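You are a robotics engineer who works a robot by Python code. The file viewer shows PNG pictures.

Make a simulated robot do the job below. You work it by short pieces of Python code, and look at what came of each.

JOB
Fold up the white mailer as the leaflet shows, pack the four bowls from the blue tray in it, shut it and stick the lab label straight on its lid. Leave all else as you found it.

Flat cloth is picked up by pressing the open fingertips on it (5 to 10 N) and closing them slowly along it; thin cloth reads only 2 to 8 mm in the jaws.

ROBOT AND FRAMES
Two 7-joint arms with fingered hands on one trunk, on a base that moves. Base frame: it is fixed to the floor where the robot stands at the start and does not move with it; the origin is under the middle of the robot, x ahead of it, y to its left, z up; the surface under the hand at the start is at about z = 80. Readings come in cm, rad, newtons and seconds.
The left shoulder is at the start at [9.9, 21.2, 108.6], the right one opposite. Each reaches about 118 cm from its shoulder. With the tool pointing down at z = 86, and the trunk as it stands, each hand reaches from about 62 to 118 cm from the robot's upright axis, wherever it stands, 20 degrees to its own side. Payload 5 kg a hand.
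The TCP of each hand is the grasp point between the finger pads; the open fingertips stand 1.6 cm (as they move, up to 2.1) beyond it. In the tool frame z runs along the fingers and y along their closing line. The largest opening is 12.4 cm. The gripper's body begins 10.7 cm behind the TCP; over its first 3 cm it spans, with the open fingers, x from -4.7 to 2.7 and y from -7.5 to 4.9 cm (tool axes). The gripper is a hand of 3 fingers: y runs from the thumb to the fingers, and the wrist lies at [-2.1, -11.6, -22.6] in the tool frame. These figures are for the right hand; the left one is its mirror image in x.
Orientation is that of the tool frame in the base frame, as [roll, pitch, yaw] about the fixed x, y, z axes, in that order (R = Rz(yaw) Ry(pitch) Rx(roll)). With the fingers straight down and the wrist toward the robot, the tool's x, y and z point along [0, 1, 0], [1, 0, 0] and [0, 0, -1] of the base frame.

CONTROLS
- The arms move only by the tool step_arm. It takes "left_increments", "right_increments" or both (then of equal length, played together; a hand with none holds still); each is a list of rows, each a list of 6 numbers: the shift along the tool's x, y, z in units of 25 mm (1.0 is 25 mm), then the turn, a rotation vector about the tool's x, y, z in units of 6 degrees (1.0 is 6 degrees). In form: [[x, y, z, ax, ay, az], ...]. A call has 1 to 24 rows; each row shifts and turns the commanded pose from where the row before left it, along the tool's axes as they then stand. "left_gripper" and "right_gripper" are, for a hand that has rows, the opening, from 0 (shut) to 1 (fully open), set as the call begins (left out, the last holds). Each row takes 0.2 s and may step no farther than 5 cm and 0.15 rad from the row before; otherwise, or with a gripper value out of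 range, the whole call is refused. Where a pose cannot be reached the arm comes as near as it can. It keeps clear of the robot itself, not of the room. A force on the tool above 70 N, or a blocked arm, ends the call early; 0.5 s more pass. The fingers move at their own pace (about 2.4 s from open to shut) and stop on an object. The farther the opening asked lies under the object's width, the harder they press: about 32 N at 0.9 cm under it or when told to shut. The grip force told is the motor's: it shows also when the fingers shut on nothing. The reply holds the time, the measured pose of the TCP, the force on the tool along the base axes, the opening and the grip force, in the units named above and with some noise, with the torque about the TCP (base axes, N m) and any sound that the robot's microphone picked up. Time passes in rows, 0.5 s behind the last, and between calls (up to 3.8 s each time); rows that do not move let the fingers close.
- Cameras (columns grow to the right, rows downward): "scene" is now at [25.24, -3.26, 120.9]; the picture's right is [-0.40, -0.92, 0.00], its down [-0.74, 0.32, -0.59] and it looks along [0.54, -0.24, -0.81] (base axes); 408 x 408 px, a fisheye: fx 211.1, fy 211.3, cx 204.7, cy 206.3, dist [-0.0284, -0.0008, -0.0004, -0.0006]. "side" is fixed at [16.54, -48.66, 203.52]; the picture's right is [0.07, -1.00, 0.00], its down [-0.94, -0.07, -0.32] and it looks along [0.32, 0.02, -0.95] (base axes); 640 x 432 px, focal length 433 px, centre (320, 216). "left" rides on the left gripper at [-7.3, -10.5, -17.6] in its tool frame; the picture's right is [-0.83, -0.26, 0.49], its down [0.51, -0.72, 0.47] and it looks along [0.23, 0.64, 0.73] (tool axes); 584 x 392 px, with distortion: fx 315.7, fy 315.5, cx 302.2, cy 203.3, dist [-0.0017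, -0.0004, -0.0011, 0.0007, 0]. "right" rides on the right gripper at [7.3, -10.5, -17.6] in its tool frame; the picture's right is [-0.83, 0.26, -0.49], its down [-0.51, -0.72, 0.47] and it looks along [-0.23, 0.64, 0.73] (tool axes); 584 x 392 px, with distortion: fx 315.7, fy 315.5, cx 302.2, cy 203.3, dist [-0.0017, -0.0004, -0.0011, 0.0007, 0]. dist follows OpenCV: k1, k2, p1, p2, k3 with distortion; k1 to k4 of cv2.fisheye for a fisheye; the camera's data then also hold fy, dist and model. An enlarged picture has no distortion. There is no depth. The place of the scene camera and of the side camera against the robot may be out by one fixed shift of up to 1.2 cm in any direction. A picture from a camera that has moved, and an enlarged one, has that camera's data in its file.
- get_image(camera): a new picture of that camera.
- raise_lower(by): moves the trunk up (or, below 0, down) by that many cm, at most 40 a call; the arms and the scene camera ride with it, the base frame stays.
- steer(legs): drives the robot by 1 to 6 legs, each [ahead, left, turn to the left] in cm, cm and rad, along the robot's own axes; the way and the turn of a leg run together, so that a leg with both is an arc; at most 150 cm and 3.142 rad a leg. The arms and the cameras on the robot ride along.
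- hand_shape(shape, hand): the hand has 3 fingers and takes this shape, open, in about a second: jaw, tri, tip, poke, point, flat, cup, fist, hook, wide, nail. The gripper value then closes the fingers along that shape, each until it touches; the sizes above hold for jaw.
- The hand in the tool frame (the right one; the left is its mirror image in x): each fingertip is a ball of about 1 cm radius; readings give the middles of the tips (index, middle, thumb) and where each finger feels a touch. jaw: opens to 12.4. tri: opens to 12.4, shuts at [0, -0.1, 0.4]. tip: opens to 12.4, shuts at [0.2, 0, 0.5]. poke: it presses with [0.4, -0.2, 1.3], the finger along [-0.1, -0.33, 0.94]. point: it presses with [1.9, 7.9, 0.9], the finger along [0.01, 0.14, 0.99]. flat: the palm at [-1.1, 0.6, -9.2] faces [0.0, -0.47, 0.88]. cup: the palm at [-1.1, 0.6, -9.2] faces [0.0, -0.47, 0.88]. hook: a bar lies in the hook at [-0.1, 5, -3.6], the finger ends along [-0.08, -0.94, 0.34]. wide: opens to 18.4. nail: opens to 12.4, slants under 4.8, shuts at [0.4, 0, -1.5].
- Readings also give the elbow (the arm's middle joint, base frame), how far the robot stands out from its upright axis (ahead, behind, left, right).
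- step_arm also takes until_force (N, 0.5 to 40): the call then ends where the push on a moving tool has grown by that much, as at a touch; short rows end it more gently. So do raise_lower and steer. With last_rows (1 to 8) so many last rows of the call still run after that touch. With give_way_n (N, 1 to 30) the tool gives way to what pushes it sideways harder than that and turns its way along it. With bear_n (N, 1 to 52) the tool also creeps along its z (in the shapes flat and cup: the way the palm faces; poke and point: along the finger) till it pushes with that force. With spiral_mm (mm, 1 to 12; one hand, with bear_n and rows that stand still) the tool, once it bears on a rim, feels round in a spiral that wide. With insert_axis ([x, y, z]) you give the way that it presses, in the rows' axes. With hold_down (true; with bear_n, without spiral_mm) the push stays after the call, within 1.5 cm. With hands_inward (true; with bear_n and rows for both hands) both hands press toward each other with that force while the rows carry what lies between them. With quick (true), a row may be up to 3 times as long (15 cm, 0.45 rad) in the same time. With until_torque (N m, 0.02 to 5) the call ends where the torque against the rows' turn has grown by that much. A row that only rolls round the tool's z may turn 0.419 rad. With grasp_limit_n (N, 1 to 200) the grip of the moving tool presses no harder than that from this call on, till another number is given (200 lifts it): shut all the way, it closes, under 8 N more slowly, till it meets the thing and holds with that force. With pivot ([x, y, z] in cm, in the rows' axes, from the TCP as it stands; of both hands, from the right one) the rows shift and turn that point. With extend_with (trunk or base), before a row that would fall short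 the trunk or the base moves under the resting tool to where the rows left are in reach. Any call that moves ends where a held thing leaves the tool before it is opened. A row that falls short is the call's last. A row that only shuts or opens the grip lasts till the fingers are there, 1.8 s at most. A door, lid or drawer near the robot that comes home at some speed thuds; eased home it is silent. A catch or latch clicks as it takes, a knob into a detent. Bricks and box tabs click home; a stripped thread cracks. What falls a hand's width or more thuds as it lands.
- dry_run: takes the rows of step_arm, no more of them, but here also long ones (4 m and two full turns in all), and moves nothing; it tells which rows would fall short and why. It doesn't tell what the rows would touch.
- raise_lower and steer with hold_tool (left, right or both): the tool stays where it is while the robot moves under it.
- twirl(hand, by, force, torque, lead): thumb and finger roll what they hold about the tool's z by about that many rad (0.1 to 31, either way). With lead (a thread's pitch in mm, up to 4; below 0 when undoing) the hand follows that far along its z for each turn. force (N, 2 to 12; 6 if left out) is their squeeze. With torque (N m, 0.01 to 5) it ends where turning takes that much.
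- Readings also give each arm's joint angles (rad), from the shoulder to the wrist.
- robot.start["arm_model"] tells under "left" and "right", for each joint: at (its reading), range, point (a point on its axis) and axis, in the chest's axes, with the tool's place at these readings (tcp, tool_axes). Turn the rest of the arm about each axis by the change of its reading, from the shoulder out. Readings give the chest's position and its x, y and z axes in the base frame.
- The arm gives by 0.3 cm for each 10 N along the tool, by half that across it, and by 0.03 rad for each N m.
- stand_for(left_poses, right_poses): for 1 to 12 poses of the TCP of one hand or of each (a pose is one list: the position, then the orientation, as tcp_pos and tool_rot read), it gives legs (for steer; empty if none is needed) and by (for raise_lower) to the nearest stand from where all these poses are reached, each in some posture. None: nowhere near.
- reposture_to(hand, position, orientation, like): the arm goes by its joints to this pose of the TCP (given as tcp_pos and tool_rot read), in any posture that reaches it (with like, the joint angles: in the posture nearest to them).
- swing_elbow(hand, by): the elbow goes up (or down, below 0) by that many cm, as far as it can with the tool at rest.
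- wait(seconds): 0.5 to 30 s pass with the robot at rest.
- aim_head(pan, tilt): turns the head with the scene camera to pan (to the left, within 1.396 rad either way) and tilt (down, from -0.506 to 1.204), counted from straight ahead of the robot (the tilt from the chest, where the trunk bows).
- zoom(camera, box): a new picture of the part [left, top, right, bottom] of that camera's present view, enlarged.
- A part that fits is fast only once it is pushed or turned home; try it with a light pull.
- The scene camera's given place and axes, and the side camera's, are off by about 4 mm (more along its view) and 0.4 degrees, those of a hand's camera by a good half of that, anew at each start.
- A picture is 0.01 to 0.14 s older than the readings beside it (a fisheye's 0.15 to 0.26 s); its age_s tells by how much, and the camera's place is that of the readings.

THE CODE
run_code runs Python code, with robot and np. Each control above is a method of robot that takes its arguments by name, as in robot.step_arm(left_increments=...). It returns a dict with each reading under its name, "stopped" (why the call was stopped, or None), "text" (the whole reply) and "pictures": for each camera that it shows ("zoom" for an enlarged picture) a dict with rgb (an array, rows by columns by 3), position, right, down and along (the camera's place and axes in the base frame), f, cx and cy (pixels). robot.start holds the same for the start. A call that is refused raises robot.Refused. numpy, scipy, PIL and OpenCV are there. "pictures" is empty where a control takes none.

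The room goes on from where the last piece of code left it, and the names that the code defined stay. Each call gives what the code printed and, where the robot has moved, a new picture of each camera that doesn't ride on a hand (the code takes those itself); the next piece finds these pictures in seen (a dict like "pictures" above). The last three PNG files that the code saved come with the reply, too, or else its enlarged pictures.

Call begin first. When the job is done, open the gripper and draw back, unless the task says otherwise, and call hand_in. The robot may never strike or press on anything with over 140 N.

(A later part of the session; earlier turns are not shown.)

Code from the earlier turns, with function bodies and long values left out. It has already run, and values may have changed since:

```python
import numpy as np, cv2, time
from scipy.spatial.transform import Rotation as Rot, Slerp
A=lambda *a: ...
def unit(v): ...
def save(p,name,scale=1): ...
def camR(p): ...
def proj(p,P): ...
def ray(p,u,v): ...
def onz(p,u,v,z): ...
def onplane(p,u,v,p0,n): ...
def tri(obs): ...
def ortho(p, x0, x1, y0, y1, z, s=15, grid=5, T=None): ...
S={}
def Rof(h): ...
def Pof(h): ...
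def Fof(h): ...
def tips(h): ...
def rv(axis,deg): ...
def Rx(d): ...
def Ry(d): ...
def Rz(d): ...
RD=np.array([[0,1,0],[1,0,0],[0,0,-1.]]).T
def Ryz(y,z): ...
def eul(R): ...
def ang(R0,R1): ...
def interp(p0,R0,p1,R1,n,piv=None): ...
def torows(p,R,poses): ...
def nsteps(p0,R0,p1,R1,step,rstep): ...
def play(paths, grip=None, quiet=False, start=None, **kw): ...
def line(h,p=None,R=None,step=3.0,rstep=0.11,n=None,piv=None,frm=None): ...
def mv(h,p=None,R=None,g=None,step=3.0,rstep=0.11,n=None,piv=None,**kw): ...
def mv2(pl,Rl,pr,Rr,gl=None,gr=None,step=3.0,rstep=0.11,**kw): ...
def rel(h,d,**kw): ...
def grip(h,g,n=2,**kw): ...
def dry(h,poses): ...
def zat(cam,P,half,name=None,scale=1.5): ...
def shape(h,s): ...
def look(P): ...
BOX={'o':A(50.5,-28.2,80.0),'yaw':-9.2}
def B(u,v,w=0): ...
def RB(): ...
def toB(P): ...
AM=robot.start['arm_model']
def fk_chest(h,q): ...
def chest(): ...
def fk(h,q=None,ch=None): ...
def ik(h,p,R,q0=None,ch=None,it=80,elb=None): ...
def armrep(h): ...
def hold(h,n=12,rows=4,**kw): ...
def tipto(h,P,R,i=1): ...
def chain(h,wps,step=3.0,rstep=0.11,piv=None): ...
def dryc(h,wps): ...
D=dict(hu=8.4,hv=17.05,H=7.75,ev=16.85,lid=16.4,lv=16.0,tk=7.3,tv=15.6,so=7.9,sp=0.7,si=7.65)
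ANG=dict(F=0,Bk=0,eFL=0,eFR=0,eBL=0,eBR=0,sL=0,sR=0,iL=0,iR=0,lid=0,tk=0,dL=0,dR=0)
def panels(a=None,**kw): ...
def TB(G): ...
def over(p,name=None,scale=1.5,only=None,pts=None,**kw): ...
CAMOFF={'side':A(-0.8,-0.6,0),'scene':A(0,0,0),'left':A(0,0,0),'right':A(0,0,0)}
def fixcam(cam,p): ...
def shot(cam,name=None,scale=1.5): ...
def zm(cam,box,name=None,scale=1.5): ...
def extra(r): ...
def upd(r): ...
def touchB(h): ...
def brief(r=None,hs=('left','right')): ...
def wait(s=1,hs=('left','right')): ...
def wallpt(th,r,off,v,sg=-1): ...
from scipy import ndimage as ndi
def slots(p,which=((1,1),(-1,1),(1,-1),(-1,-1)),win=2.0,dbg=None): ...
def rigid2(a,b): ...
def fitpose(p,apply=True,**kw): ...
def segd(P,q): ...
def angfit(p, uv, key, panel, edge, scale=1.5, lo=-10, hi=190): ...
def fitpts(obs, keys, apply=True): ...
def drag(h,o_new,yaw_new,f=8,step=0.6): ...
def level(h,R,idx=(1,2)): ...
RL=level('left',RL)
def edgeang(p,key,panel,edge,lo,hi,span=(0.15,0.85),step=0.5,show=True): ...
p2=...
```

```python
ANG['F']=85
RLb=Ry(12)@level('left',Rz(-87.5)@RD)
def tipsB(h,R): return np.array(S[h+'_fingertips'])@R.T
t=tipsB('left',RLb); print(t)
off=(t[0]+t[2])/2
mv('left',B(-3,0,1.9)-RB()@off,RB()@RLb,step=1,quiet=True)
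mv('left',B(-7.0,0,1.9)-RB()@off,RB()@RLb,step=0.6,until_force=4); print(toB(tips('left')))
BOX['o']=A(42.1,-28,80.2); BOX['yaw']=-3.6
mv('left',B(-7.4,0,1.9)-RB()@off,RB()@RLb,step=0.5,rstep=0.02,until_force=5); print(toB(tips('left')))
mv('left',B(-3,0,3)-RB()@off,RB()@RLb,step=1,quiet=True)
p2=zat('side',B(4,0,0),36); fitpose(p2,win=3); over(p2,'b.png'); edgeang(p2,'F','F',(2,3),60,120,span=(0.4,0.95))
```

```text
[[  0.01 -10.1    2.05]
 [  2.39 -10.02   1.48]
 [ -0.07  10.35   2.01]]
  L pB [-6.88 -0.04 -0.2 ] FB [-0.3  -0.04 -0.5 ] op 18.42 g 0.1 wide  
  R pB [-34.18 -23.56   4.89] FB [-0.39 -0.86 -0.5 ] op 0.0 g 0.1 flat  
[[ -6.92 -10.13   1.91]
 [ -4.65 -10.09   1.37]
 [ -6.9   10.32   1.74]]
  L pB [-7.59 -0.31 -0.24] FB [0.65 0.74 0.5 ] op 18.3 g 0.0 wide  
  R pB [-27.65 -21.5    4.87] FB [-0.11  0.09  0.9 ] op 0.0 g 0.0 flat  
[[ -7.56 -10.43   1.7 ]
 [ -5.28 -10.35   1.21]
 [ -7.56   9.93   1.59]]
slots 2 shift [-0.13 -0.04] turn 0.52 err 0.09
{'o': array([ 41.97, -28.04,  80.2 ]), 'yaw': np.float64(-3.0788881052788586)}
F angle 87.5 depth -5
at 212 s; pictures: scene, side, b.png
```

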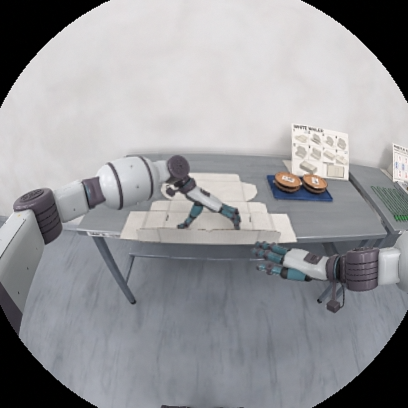

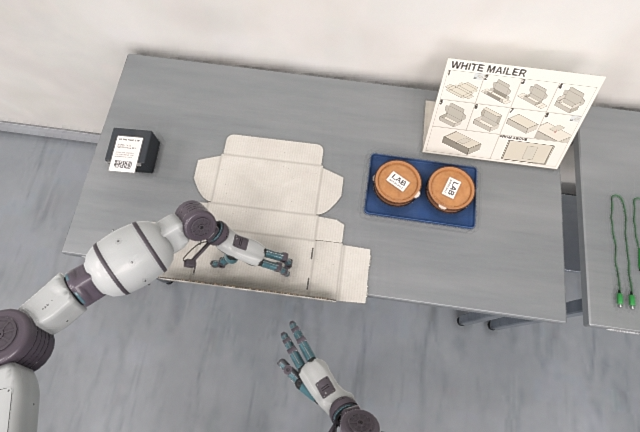

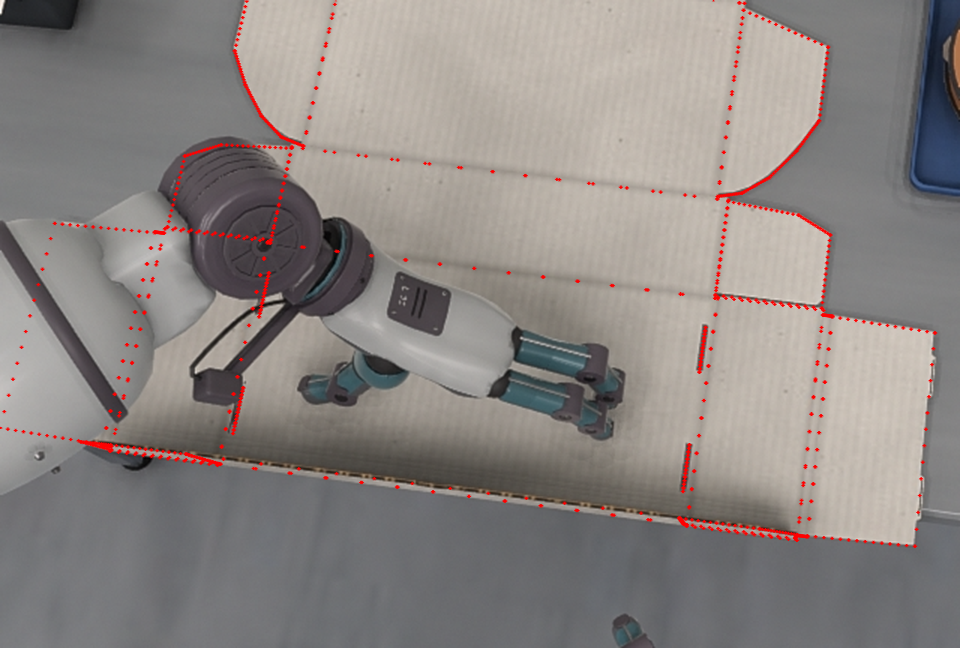

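```python
lib6=r'''
def chest_at(x,y,th,z=121.0):
    t=(z-109.75)/(121.0-109.75); bow=36.2+(30-36.2)*t; dx=8.0+(6.4-8.0)*t
    return A(x,y,z)+Rz(np.degrees(th))@A(dx,0,0), Rz(np.degrees(th))@Ry(bow)
def margin(h,q):
    rg=np.array(AM[h]['range']); m=np.minimum(q-rg[:,0],rg[:,1]-q); return m.min(),int(m.argmin())+1
def follow(h,poses,q0,ch=None):
    q=np.array(q0,float); out=[]
    for i,(p,R) in enumerate(poses):
        q,ep,er,pts=ik(h,p,R,q,ch,it=60 if i==0 else 12); out.append((q,ep,er,pts))
    return out
def summ(h,o):
    m=min(margin(h,x[0]) for x in o); return 'err %.1f/%.2f marg %.2f j%d elbz %.0f wrz %.0f'%(max(x[1] for x in o),max(x[2] for x in o),m[0],m[1],min(x[3][3][2] for x in o),min(x[3][5][2] for x in o))
'''
open('lib6.py','w').write(lib6); exec(lib6)
def fork(th,r=17,v=18,lean=25,roll=None,off=0):
    t=np.radians(th); d=A(np.cos(t),0,np.sin(t)); n=A(-np.sin(t),0,np.cos(t))
    p=A(D['hu'],v,0)+r*d+off*n
    t2=np.radians(th if roll is None else roll); d2=A(np.cos(t2),0,np.sin(t2)); n2=A(-np.sin(t2),0,np.cos(t2))
    z=A(0,-1,0)*np.cos(np.radians(lean))-d2*np.sin(np.radians(lean))
    return TB(p),RB()@Ryz(-n2,z)
for x,y in [(-38,-23),(-28,-23),(-28,-13),(-20,-18)]:
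  for lean in (-15,0,25):
    ch=chest_at(x,y,-0.06)
    ps=[fork(t,lean=lean+(25-lean)*(t-20)/115) for t in range(20,140,10)]
    o=follow('left',ps,S['left_joint angles'],ch); print(x,y,lean,summ('left',o),o[0][0],o[-1][0])
```

```text
-38 -23 -15 err 15.8/0.43 marg 0.00 j4 elbz 101 wrz 79 [ 1.79  0.21 -0.86  0.03  2.04 -1.22  1.06] [ 1.6   0.27  0.11  0.03  1.94 -1.68 -1.24]
-38 -23 0 err 15.9/0.44 marg 0.00 j4 elbz 101 wrz 79 [ 1.82  0.23 -1.19  0.07  2.24 -1.36  0.99] [ 1.6   0.28  0.03  0.03  2.01 -1.67 -1.25]
-38 -23 25 err 16.1/0.44 marg 0.00 j4 elbz 101 wrz 80 [ 1.89  0.21 -1.48  0.07  2.34 -1.62  0.8 ] [ 1.6   0.28 -0.06  0.03  2.09 -1.66 -1.25]
-28 -23 -15 err 0.0/0.00 marg 0.54 j4 elbz 79 wrz 91 [ 1.53  0.73 -1.13  1.16  2.13 -0.79  1.55] [ 0.53  0.55 -0.01  1.97  1.93 -0.62 -0.4 ]
-28 -23 0 err 0.0/0.00 marg 0.54 j4 elbz 80 wrz 91 [ 1.61  0.62 -1.11  0.92  2.11 -1.11  1.34] [ 0.53  0.6  -0.05  1.98  1.97 -0.56 -0.42]
-28 -23 25 err 0.9/0.02 marg 0.29 j4 elbz 82 wrz 92 [ 1.82  0.33 -1.21  0.32  2.04 -1.57  0.89] [ 0.53  0.67 -0.1   1.99  2.02 -0.48 -0.45]
-28 -13 -15 err 0.0/0.00 marg 0.50 j4 elbz 82 wrz 91 [ 1.6   0.65 -1.27  1.2   2.09 -0.65  1.68] [ 0.65  0.64 -0.33  2.02  1.84 -0.32 -0.31]
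-28 -13 0 err 0.0/0.00 marg 0.49 j4 elbz 97 wrz 91 [ 1.64  0.54 -1.18  0.98  2.09 -0.99  1.44] [ 1.11  1.03 -1.04  2.02  1.27  0.26  0.52]
-28 -13 25 err 22.3/0.61 marg 0.00 j4 elbz 97 wrz 72 [ 1.85  0.14 -1.2   0.14  2.01 -1.55  0.88] [ 1.52  0.14  0.05  0.03  2.05 -1.74 -1.37]
-20 -18 -15 err 0.0/0.00 marg 0.34 j4 elbz 81 wrz 91 [ 1.58  0.86 -1.34  1.48  2.12 -0.54  1.71] [ 0.38  0.64 -0.1   2.17  1.9  -0.41 -0.38]
-20 -18 0 err 0.0/0.00 marg 0.34 j4 elbz 82 wrz 91 [ 1.59  0.78 -1.26  1.31  2.14 -0.88  1.5 ] [ 0.39  0.66 -0.11  2.18  1.9  -0.38 -0.38]
-20 -18 25 err 0.0/0.00 marg 0.32 j4 elbz 94 wrz 92 [ 1.72  0.58 -1.29  0.96  2.1  -1.35  1.18] [ 0.54  1.02 -0.46  2.19  0.43  0.14  1.23]
at 212 s; pictures: none, as the robot has not moved
```

```python
lib7=r'''
def ik(h,p,R,q0=None,ch=None,it=80,up=0.0):
    q=np.array(S[h+'_joint angles'] if q0 is None else q0,float); rg=np.array(AM[h]['range']); rg[3,0]=0.2
    for _ in range(it):
        pts,axs,pp,RR=fk(h,q,ch)
        e=np.r_[(p-pp)/30,Rot.from_matrix(R@RR.T).as_rotvec()]
        J=np.vstack([np.cross(axs,pp-pts).T/30,axs.T])
        mid=rg.mean(1); hw=(rg[:,1]-rg[:,0])/2; g=-((q-mid)/hw)**7*0.1
        if up: g[:3]+=up*np.cross(axs[:3],pts[3]-pts[:3])[:,2]/50
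        lock=np.ones(7)
        for k in range(3):
            Jl=J*lock; Jp=Jl.T@np.linalg.inv(Jl@Jl.T+2e-3*np.eye(6))
            N=np.eye(7)-np.linalg.pinv(Jl)@Jl
            dq=Jp@e+N@(g*lock)
            bad=((q+dq<rg[:,0])|(q+dq>rg[:,1]))&(lock>0)&((np.abs(q-rg[:,0])<1e-4)|(np.abs(q-rg[:,1])<1e-4))
            if not bad.any(): break
            lock[bad]=0
        dq*=min(1,0.25/(np.abs(dq).max()+1e-9)); q=np.clip(q+dq,rg[:,0],rg[:,1])
    pts,axs,pp,RR=fk(h,q,ch)
    return q,np.linalg.norm(p-pp),ang(R,RR),pts
def follow(h,poses,q0=None,ch=None,up=0.0):
    q=np.array(S[h+'_joint angles'] if q0 is None else q0,float); out=[]
    for i,(p,R) in enumerate(poses):
        q,ep,er,pts=ik(h,p,R,q,ch,it=50 if i==0 else 10,up=up); out.append((q,ep,er,pts))
    return out
'''
open('lib7.py','w').write(lib7); exec(lib7)
def fk_(t,**kw):
    s=(t-20)/115; return fork(t,lean=0+30*s,roll=35+55*s,**kw)
for x,y,z in [(-28,-23,121),(-24,-23,121),(-20,-23,121),(-24,-23,128)]:
    ch=chest_at(x,y,-0.06,z)
    o=follow('left',[fk_(t) for t in range(20,140,10)],ch=ch,up=0.03); print(x,y,z,summ('left',o),o[0][0],o[-1][0])
    ps=[(B(-7,0,0),RB()@Ry(12)@Rz(87)@RD),(B(0,-3,0),RB()@Rz(87)@RD),(B(2,-29,1),RB()@Rz(20)@RD)]
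    for P in ps:
        o=follow('right',[P],ch=ch); print('    R',summ('right',o),o[0][0])
```

```text
-28 -23 121 err 0.0/0.00 marg 0.46 j4 elbz 102 wrz 94 [ 1.6   0.68 -1.19  1.01  2.25 -0.89  1.08] [ 1.59  1.28 -1.39  2.06  1.62 -0.23  0.94]
    R err 0.0/0.00 marg 0.00 j2 elbz 125 wrz 102 [-0.89  2.56  0.95  1.75 -0.78  0.62  2.28]
    R err 0.0/0.00 marg 0.03 j2 elbz 125 wrz 103 [-0.86  2.54  0.93  1.7  -0.85  0.52  2.17]
    R err 0.0/0.00 marg 0.33 j2 elbz 132 wrz 104 [-0.54  2.23  0.5   1.93  0.86 -0.38  1.15]
-24 -23 121 err 0.0/0.00 marg 0.36 j4 elbz 103 wrz 94 [ 1.58  0.78 -1.25  1.19  2.28 -0.8   1.12] [ 1.61  1.34 -1.45  2.15  1.45 -0.19  1.11]
    R err 0.0/0.00 marg 0.02 j2 elbz 126 wrz 102 [-0.84  2.54  0.89  1.87 -0.81  0.53  2.32]
    R err 0.0/0.00 marg 0.04 j2 elbz 127 wrz 103 [-0.8   2.52  0.85  1.82 -0.88  0.44  2.23]
    R err 0.0/0.00 marg 0.40 j2 elbz 132 wrz 104 [-0.5   2.16  0.46  2.03  0.77 -0.42  1.2 ]
-20 -23 121 err 0.0/0.00 marg 0.27 j4 elbz 104 wrz 94 [ 1.58  0.87 -1.3   1.34  2.29 -0.72  1.15] [ 1.59  1.41 -1.46  2.24  1.23 -0.17  1.31]
    R err 0.0/0.00 marg 0.03 j2 elbz 128 wrz 102 [-0.79  2.54  0.82  1.97 -0.84  0.45  2.37]
    R err 0.0/0.00 marg 0.05 j2 elbz 130 wrz 103 [-0.74  2.52  0.77  1.93 -0.91  0.35  2.28]
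    R err 0.0/0.00 marg 0.39 j4 elbz 131 wrz 104 [-0.45  2.09  0.42  2.12  0.69 -0.47  1.23]
-24 -23 128 err 0.0/0.00 marg 0.46 j4 elbz 106 wrz 94 [ 1.42  0.68 -1.16  1.03  2.26 -0.84  1.  ] [ 1.36  1.28 -1.38  2.06  1.54 -0.13  0.92]
    R err 0.0/0.00 marg 0.00 j2 elbz 128 wrz 102 [-1.05  2.57  0.92  1.77 -0.86  0.52  2.27]
    R err 0.0/0.00 marg 0.00 j2 elbz 130 wrz 103 [-0.99  2.56  0.84  1.72 -0.84  0.39  2.12]
    R err 0.0/0.00 marg 0.35 j2 elbz 135 wrz 104 [-0.74  2.21  0.5   1.94  0.51 -0.39  1.43]
at 212 s; pictures: none, as the robot has not moved
```

```python
ql=np.array(S['left_joint angles']); print(fk_chest('left',ql)[2],fk_chest('right',ql)[2]); print(fk_chest('left',ql)[3],'\n',fk_chest('right',ql)[3])
mv('left',Pof('left')+[0,0,14],quiet=True)
mv('left',A(40,5,102),Rz(-60)@RD)
shape('left','jaw'); shape('right','jaw')
Pt=A(25,-50,106); Rt=Rz(50)@RD
q,ep,er,pts=ik('right',Pt,Rt,q0=[1.9,0.9,-1.6,1.9,1.5,-0.9,0],up=0.0); print(q,ep,er,pts[3])
mv('right',A(18,-50,104),quiet=True)
r=upd(robot.reposture_to(hand='right',position=[float(x) for x in Pt],orientation=[float(x) for x in eul(Rt)],like=[float(x) for x in q])); extra(r); brief(); armrep('right'); armrep('left')
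```

```text
[81.78 -0.26  0.45] [81.78  0.26  0.45]
[[ 0.95  0.03  0.3 ]
 [ 0.04 -1.   -0.02]
 [ 0.3   0.03 -0.95]] 
 [[-0.95  0.03  0.3 ]
 [ 0.04  1.    0.02]
 [-0.3   0.03 -0.95]]
  L pB [-3.24 33.05 21.81] FB [-0.82  0.36  0.7 ] op 18.3 g 0.1 wide  
  R pB [-27.7  -21.23   4.84] FB [ 0.76 -1.06  0.4 ] op 0.0 g 0.1 flat  
[ 2.03  1.2  -1.31  2.06  1.69 -1.12 -0.07] 1.03604717448545e-05 2.596892926210026e-07 [-13.21 -89.19 119.92]
  L pB [-3.26 33.09 21.83] FB [-0.08 -0.4  -0.5 ] op 11.67 g 0.0 jaw  
  R pB [-15.91 -22.92  25.84] FB [0.3  0.02 1.1 ] op 11.87 g 0.0 jaw  
right q [ 1.95  1.19 -1.23  2.06  1.67 -1.14 -0.06] elbow [-13.13 -89.17 119.  ] wrist [ 19.12 -60.33 128.55] fk err [ 0.03  0.02 -0.03]
left q [ 2.12  1.11 -1.52  1.63  1.91 -1.08 -0.54] elbow [ -2.18  37.11 121.56] wrist [ 36.63  15.96 124.7 ] fk err [-0.12 -0.32  0.09]
at 228 s; pictures: scene, side
```

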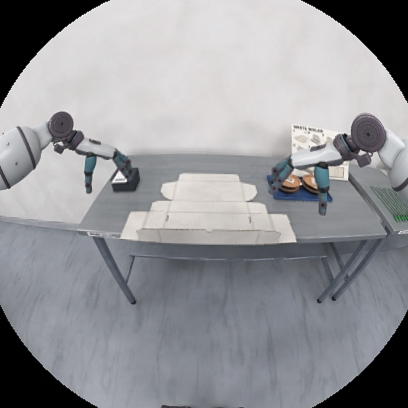

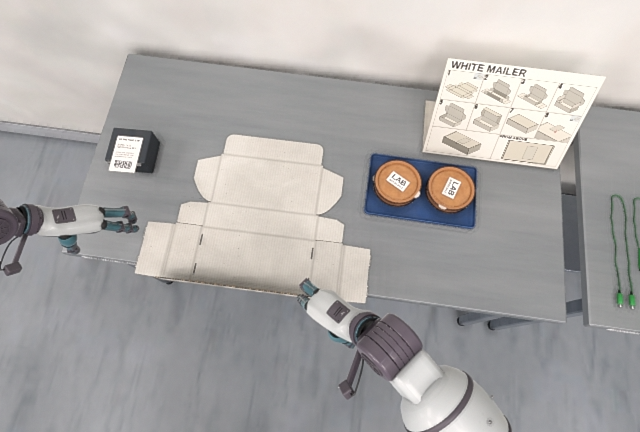

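```python
r=upd(robot.steer(legs=[[12,-1,0]])); extra(r); print(S['robot x, y, heading'])
look(B(5,0,5))
p2=zat('side',B(4,0,0),36); fitpose(p2,win=3)
Rb=Ry(14)@level('right',Rz(86.5)@RD,(0,2)); t=tipsB('right',Rb); print(t); off=(t[0]+t[2])/2
w=[(B(-2,-1,14),RB()@Rb),(B(-3,-1,2.2)-RB()@off,RB()@Rb)]
print(dryc('right',w)); play({'right':chain('right',w)},until_force=None) if False else play({'right':chain('right',w)})
mv('right',B(-9.4,-1,2.0)-RB()@off,RB()@Rb,step=0.5,until_force=5); print(toB(tips('right')))
BOX['o']=B(-2,0,0)
mv('right',B(-7.0,-1,2.0)-RB()@off,RB()@Rb,step=0.5,quiet=True)
p2=zat('side',B(4,0,0),36); fitpose(p2,win=3); over(p2,'b.png'); armrep('right')
```

```text
[-26.19, -24.7, -0.053]
slots 3 shift [0.02 0.05] turn -0.30 err 0.08
{'o': array([ 41.99, -27.98,  80.2 ]), 'yaw': np.float64(-3.374000355807872)}
[[-0.47  7.15 -0.13]
 [ 1.79  7.16 -0.9 ]
 [-0.43 -7.21 -0.14]]
every row is in reach
right fingertips at the last pose, as now bent (base frame): [[39.5, -21.6, 82.3], [41.7, -21.8, 81.7], [38.6, -36.0, 82.3]]
  L pB [ 8.21 31.98 21.84] FB [ 1.32 -0.22  0.4 ] op 11.67 g 0.0 jaw  
  R pB [-2.46 -0.83  2.45] FB [ 0.32 -0.28 -0.1 ] op 11.87 g 0.1 jaw  
  L pB [ 8.2  32.   21.85] FB [-0.04  0.7  -0.8 ] op 11.67 g 0.0 jaw  
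  R pB [-8.98 -1.09  2.19] FB [0.79 0.15 0.1 ] op 11.87 g 0.0 jaw  
[[-9.43  6.07  2.12]
 [-7.18  6.08  1.35]
 [-9.47 -8.3   2.02]]
slots found [((4.42, 16.47), (np.float64(4.862893835616439), np.float64(16.241746575342464)))]
right q [ 1.68  0.71 -1.38  1.84  1.74 -1.08 -0.46] elbow [ 14.4  -77.01 105.1 ] wrist [ 39.69 -40.68 103.69] fk err [ 0.03  0.06 -0.1 ]
at 240 s; pictures: scene, side, b.png
```

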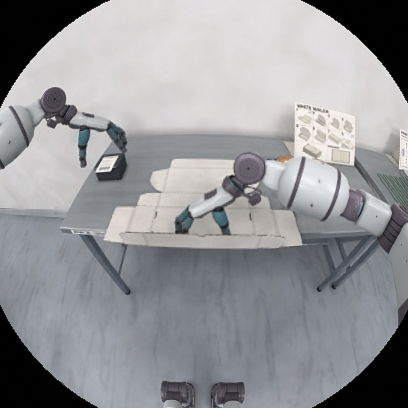

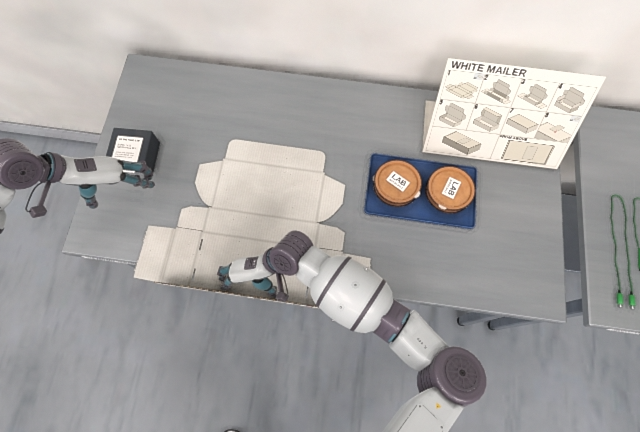

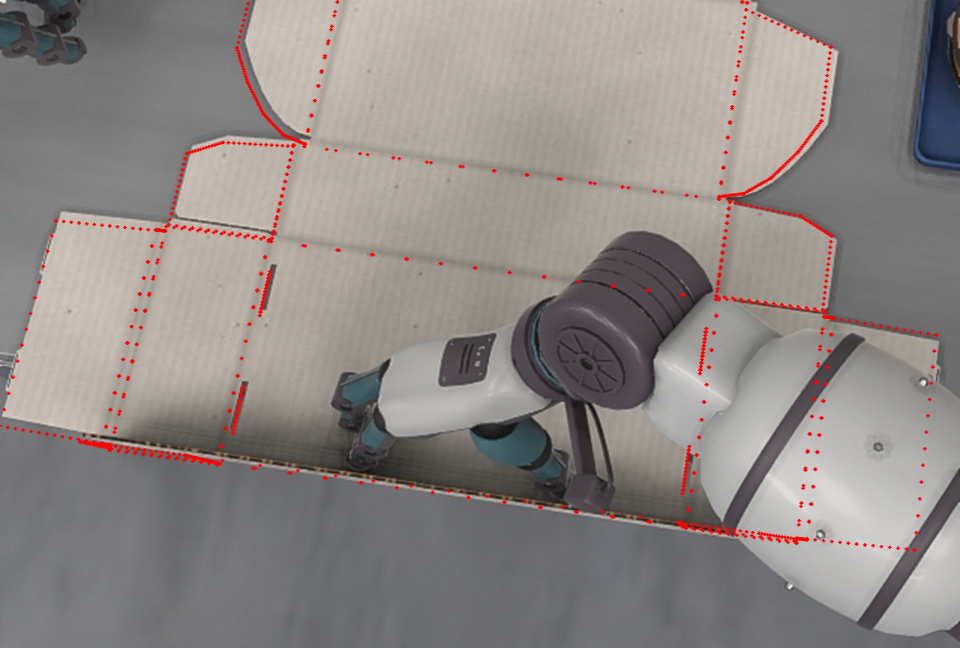

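```python
lib8=r'''
from scipy.optimize import minimize
FREE={'iL':[1,2,3],'iR':[1,2,3],'dL':[0,1,2,3,4,5],'dR':[0,1,2,3,4,5],'tk':[1,2,3,4,5,6,7],'eBL':[1,2,3],'eBR':[1,2,3],'eFL':[1,2,3],'eFR':[1,2,3]}
def fitout(ps,keys=('x','y','yaw'),use=('iL','iR','dL','dR','tk','eBL','eBR'),apply=True,widths=(1.2,0.5,0.2),free=None):
    if isinstance(ps,dict): ps=[ps]
    free=FREE if free is None else free
    o0=BOX['o'].copy(); y0=BOX['yaw']; a0=dict(ANG)
    def setp(x):
        BOX['o']=o0.copy(); BOX['yaw']=y0
        for k,v in zip(keys,x):
            if k=='x': BOX['o'][0]+=v
            elif k=='y': BOX['o'][1]+=v
            elif k=='yaw': BOX['yaw']+=2*v
            else: ANG[k]=a0[k]+5*v
    x=np.zeros(len(keys))
    for wd in widths:
        gs=[]
        for p in ps:
            s=p['f']/np.linalg.norm(BOX['o']-p['position']); gs.append(cv2.GaussianBlur(np.asarray(p['rgb']).astype(np.float32).mean(2),(0,0),max(0.7,wd*s*0.6)))
        def f(x):
            setp(x); P,fr=panels(); I=[];O=[]
            for k in use:
                pl=P[k]; c=pl.mean(0)
                for i in free[k]:
                    a,b=pl[i],pl[(i+1)%len(pl)]; L=np.linalg.norm(b-a); e=(b-a)/L; n=(a-c)-e*np.dot(a-c,e); n=unit(n)
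                    m=a+np.linspace(0.1,0.9,max(2,int(L*2)))[:,None]*(b-a); I.append(m-n*wd); O.append(m+n*wd)
            I=TB(np.vstack(I)); O=TB(np.vstack(O)); sc=0
            for p,g in zip(ps,gs):
                ui=proj(p,I)-.5; uo=proj(p,O)-.5
                d=ndi.map_coordinates(g,[ui[:,1],ui[:,0]],order=1,mode='nearest')-ndi.map_coordinates(g,[uo[:,1],uo[:,0]],order=1,mode='nearest')
                sc+=np.clip(d,0,70).mean()
            return -sc
        r=minimize(f,x,method='Nelder-Mead',options=dict(initial_simplex=np.vstack([x,x+np.eye(len(x))*wd]),xatol=0.02,fatol=0.02,maxfev=400)); x=r.x
    setp(x); print('fit score %.0f'%-r.fun,BOX['o'],'yaw %.2f'%BOX['yaw'],{k:round(float(ANG[k]),1) for k in keys if k in ANG})
    if not apply: setp(x*0)
'''
open('lib8.py','w').write(lib8); exec(lib8)
fitout(p2)
mv('right',Pof('right')+RB()@A(3,0,2),quiet=True)
shape('right','tip'); print(S['right_fingertips'])
Rb=Ry(10)@level('right',Rz(89.5)@RD,(0,2)); t=tipsB('right',Rb); print(t); off=(t[0]+t[2])/2
mv('right',B(-7.0,-1,2.2)-RB()@off,RB()@Rb,step=1,quiet=True)
mv('right',B(-7.0,-1,0.3)-RB()@off,RB()@Rb,step=0.15,until_force=12); print(toB(tips('right')))
wait(1)
zat('scene',B(12,0,3),34,'a.png',2.2); shot('left','b.png')
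```

```text
fit score 35 [ 40.16 -28.01  80.2 ] yaw -4.34 {}
[[0.12, 7.07, 0.32], [-1.32, -0.38, -5.46], [0.0, -7.23, 0.13]]
[[-0.1   7.07 -0.21]
 [ 2.24 -0.46  5.14]
 [-0.1  -7.23 -0.21]]
  L pB [ 9.45 32.31 21.86] FB [-0.79 -0.16 -0.2 ] op 11.67 g 0.1 jaw  
  R pB [-7.02 -0.97  0.83] FB [0.38 0.23 5.3 ] op 10.98 g 0.2 tip  [-6.77  6.17 -0.25] - [-6.56 -9.04 -0.33]
[[-6.96  6.21  0.59]
 [-4.72 -1.48  6.22]
 [-7.16 -8.28  0.67]]
  L pB [ 9.45 32.28 21.88] FBm [ 0.01 -0.08  0.03] op 11.67 g 0.0 jaw  
  R pB [-6.95 -1.1   0.75] FBm [-0.2  -1.35  5.21] op 10.7 g 0.1 tip  - - [-6.53 -8.98 -0.44]
at 249 s; pictures: scene, side, a.png, b.png
```

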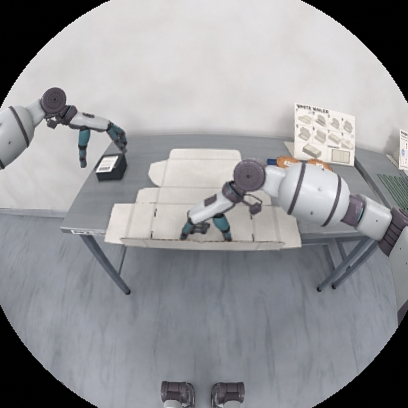

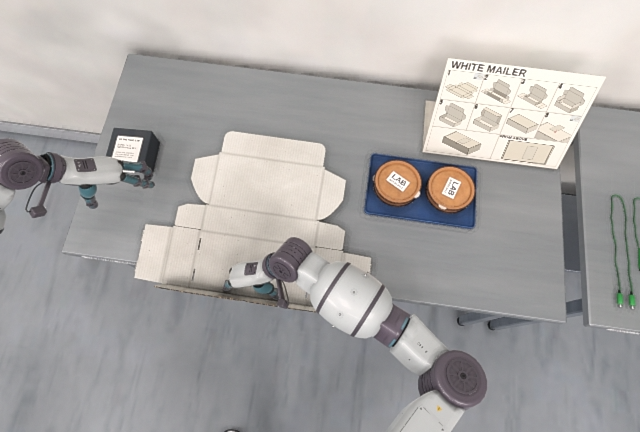

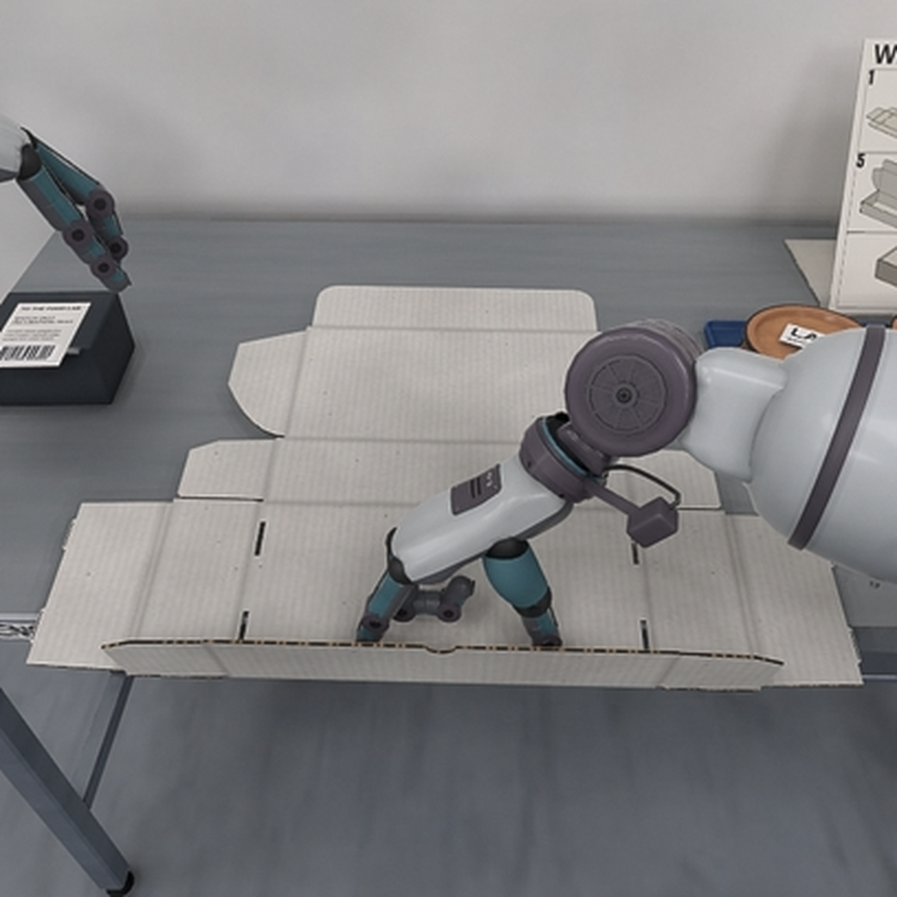

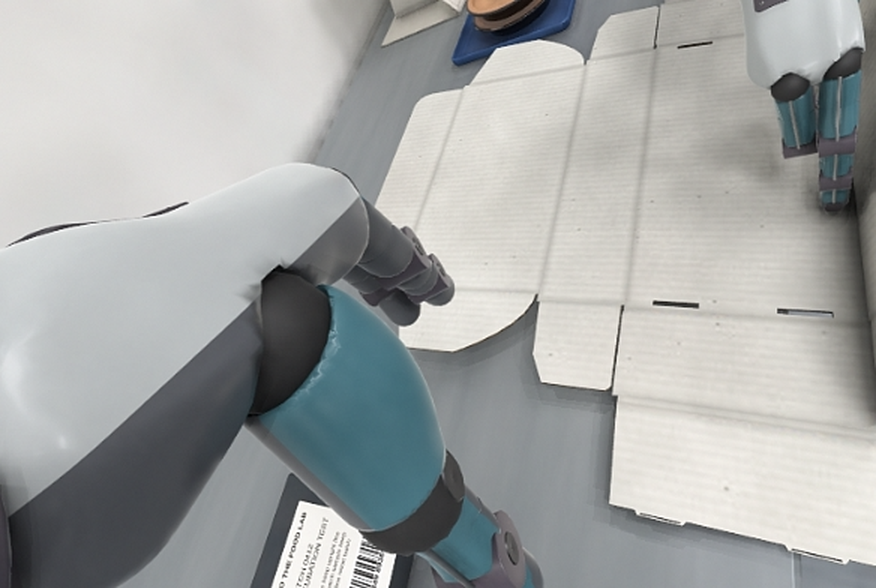

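```python
BOX['tilt']=0; BOX['ue']=-3.3
def TB(G):
    G=np.asarray(G,float)
    if BOX.get('tilt',0):
        e=A(BOX['ue'],0,0); G=(G-e)@Ry(-BOX['tilt']).T+e
    return BOX['o']+G@RB().T
ps=zat('scene',B(12,0,3),34); pd=zat('side',B(12,0,3),36); pl=shot('left')
best=[]
for t in np.arange(2,16,1.0):
    BOX['tilt']=t; 
    import io,contextlib
    s=io.StringIO()
    with contextlib.redirect_stdout(s): fitout([ps,pd,pl],apply=False,widths=(0.5,0.25),use=('iL','dL','dR','tk','eBL'))
    print(t,s.getvalue().strip())
```

```text
2.0 fit score 51 [ 41.36 -27.72  80.2 ] yaw -2.16 {}
3.0 fit score 54 [ 41.12 -27.73  80.2 ] yaw -2.59 {}
4.0 fit score 57 [ 40.96 -27.77  80.2 ] yaw -2.83 {}
5.0 fit score 59 [ 40.81 -27.82  80.2 ] yaw -3.11 {}
6.0 fit score 64 [ 40.7  -27.94  80.2 ] yaw -3.24 {}
7.0 fit score 76 [ 40.46 -27.96  80.2 ] yaw -3.69 {}
8.0 fit score 110 [ 40.11 -27.94  80.2 ] yaw -4.39 {}
9.0 fit score 110 [ 40.02 -27.91  80.2 ] yaw -4.46 {}
10.0 fit score 103 [ 39.91 -27.9   80.2 ] yaw -4.67 {}
11.0 fit score 93 [ 39.8 -27.9  80.2] yaw -4.79 {}
12.0 fit score 81 [ 39.67 -27.91  80.2 ] yaw -4.95 {}
13.0 fit score 71 [ 39.77 -27.94  80.2 ] yaw -4.78 {}
14.0 fit score 65 [ 39.73 -27.93  80.2 ] yaw -4.81 {}
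15.0 fit score 58 [ 39.66 -27.93  80.2 ] yaw -4.81 {}
at 251 s; pictures: 253_zoom.png, 255_zoom.png
```

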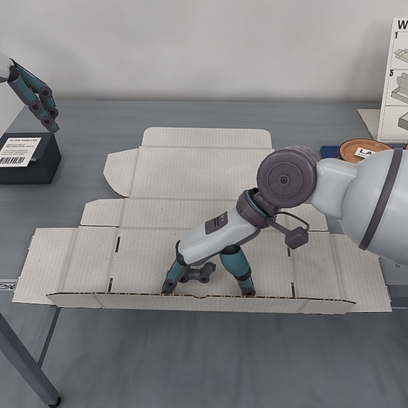

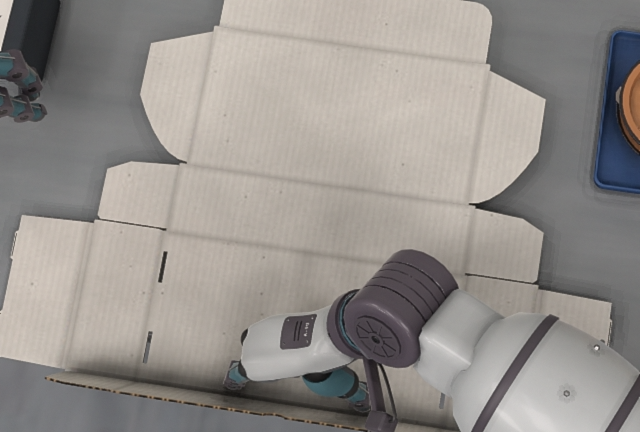

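```python
BOX['o']=A(40.1,-27.94,80.2); BOX['yaw']=-4.4; BOX['tilt']=0
mv('right',Pof('right')+[0,0,-0.55],step=0.12,until_force=12); wait(1,('right',))
def TB0(G): return BOX['o']+np.asarray(G,float)@RB().T
def forkR(roll,lean,dip):
    t2=np.radians(roll); d2=A(np.cos(t2),0,np.sin(t2)); n2=A(-np.sin(t2),0,np.cos(t2))
    z=A(0,-1,0)*np.cos(np.radians(lean))-d2*np.sin(np.radians(lean)); z=z*np.cos(np.radians(dip))-n2*np.sin(np.radians(dip))
    return RB()@Ryz(-n2,z)
R0=forkR(32,-20,10); P0=B(20.5,28,10.5)
w=[(B(14,32,20),R0),(P0,R0)]
print(dryc('left',w)); o=follow('left',chain('left',w)); print(summ('left',o),o[-1][3][3],o[-1][3][5])
play({'left':chain('left',w[:1])},grip={'left':0.42}); armrep('left')
ps=zat('scene',B(12,0,3),34); pd=zat('side',B(12,0,3),36)
for t in np.arange(12,22,1.5):
    BOX['tilt']=t; s=io.StringIO()
    with contextlib.redirect_stdout(s): fitout([ps,pd],apply=False,widths=(0.5,0.25),use=('iL','dL','dR','tk','eBL'))
    print(t,s.getvalue().strip())
BOX['tilt']=17; over(ps,'a.png',2.2); over(pd,'b.png')
```

```text
L pB [ 9.48 32.25 21.89] FB [ 0.15  0.61 -0.8 ] op 11.67 g 0.0 jaw  
  R pB [-6.78 -1.04  0.2 ] FB [-0.41 -1.23  4.  ] op 10.59 g 0.0 tip  - - [-6.39 -8.75 -0.9 ]
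  R pB [-6.93 -1.02  0.17] FBm [-0.1  -0.95  4.72] op 10.71 g 0.0 tip  - - [-6.52 -8.75 -1.09]
every row is in reach
left fingertips at the last pose, as now bent (base frame): [[67.0, -0.9, 85.0], [65.3, -1.6, 83.7], [59.4, -2.7, 96.9]]
err 0.0/0.00 marg 0.74 j5 elbz 102 wrz 99 [  6.98  33.09 101.94] [48.46 17.8  98.97]
  L pB [14.07 32.06 20.05] FB [ 0.14 -0.49  0.3 ] op 5.1 g 0.1 jaw  
  R pB [-6.93 -1.02  0.14] FB [-1.84 -0.84  3.8 ] op 10.63 g 0.1 tip  - - [-6.54 -8.57 -1.07]
left q [ 2.07  1.27 -1.78  1.7   2.4  -0.48  1.51] elbow [  2.74  39.45 118.6 ] wrist [ 42.36  22.43 108.38] fk err [ 0.    0.05 -0.05]
12.0 fit score 33 [ 39.93 -27.72  80.2 ] yaw -4.71 {}
13.5 fit score 44 [ 40.82 -27.56  80.2 ] yaw -2.83 {}
15.0 fit score 48 [ 40.62 -27.61  80.2 ] yaw -3.27 {}
16.5 fit score 51 [ 40.4  -27.67  80.2 ] yaw -3.73 {}
18.0 fit score 73 [ 40.2  -27.74  80.2 ] yaw -4.33 {}
19.5 fit score 74 [ 40.01 -27.78  80.2 ] yaw -4.75 {}
21.0 fit score 72 [ 39.89 -27.85  80.2 ] yaw -4.91 {}
at 261 s; pictures: scene, side, a.png, b.png
```

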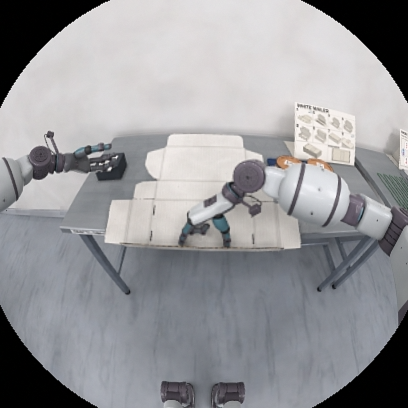

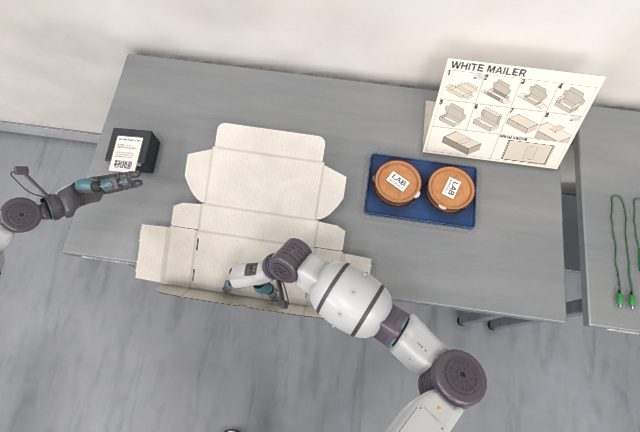

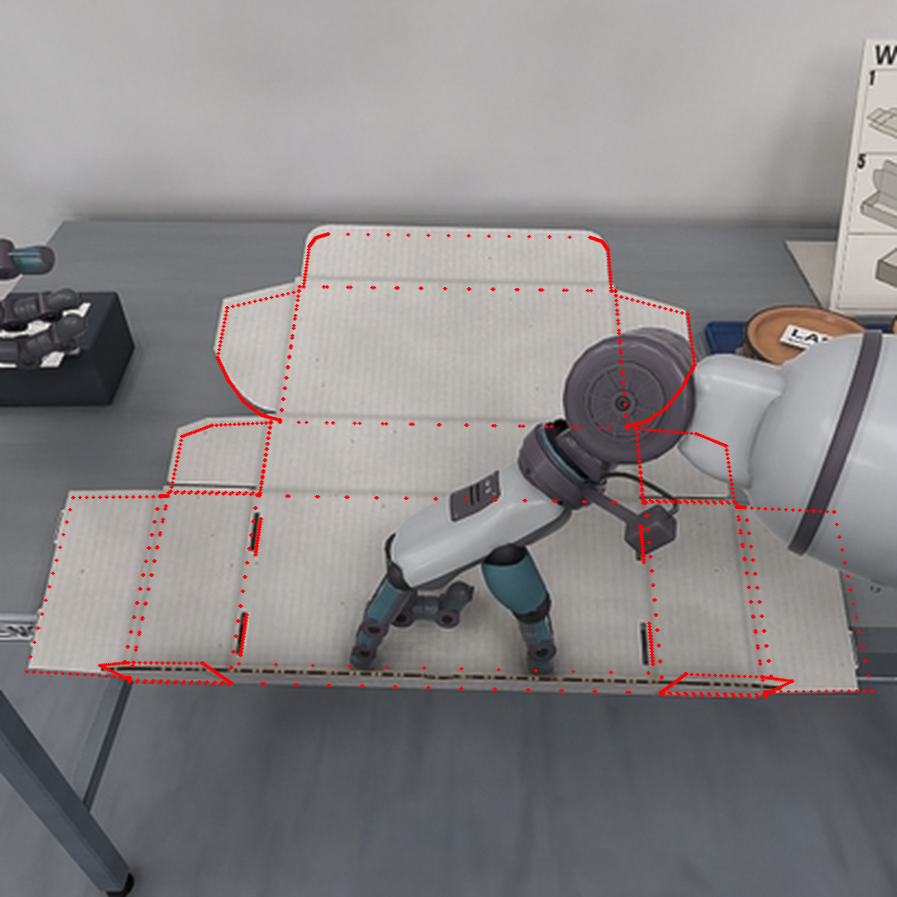

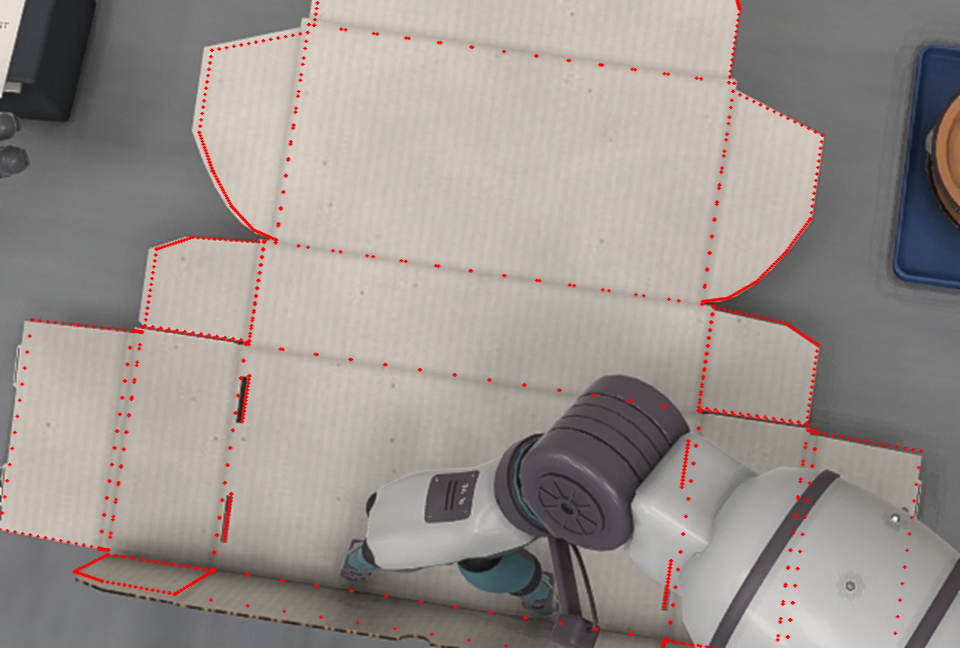

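```python
CAMOFF['scene']=A(0,-0.35,0)
BOX['o']=A(40.1,-27.75,80.2); BOX['yaw']=-4.5; BOX['tilt']=18.7
P1=TB(A(22.6,18,0)); print(toB(P1))
mv('left',P1-R0[:,2]*9+[0,0,0.0],R0,step=1.5,until_force=5)
armrep('left')
zat('scene',B(20,24,8),16,'a.png',2)
mv('left',P1,R0,step=0.8,until_force=3)
zat('scene',B(20,24,8),16,'b.png',2); zat('side',B(20,24,8),22,'c.png')
```

```text
[21.23 18.    8.3 ]
  L pB [17.84 26.38  7.97] FB [-0.23  0.38  0.2 ] op 5.1 g 0.1 jaw  
  R pB [-6.93 -1.23  0.12] FB [-1.89 -0.15  4.  ] op 10.44 g 0.1 tip  - - [-6.45 -8.75 -1.13]
left q [ 1.79  1.1  -1.67  1.57  2.45 -0.36  1.35] elbow [  8.9   35.4  112.33] wrist [45.72 16.68 96.28] fk err [-0.04  0.15 -0.27]
  L pB [21.21 17.98  8.12] FB [-0.2  -0.02 -0.2 ] op 5.1 g 0.1 jaw  
  R pB [-6.91 -1.25  0.12] FB [-0.83 -0.97  5.1 ] op 10.39 g 0.0 tip  - - [-6.49 -8.85 -1.13]
at 274 s; pictures: scene, side, a.png, b.png, c.png
```

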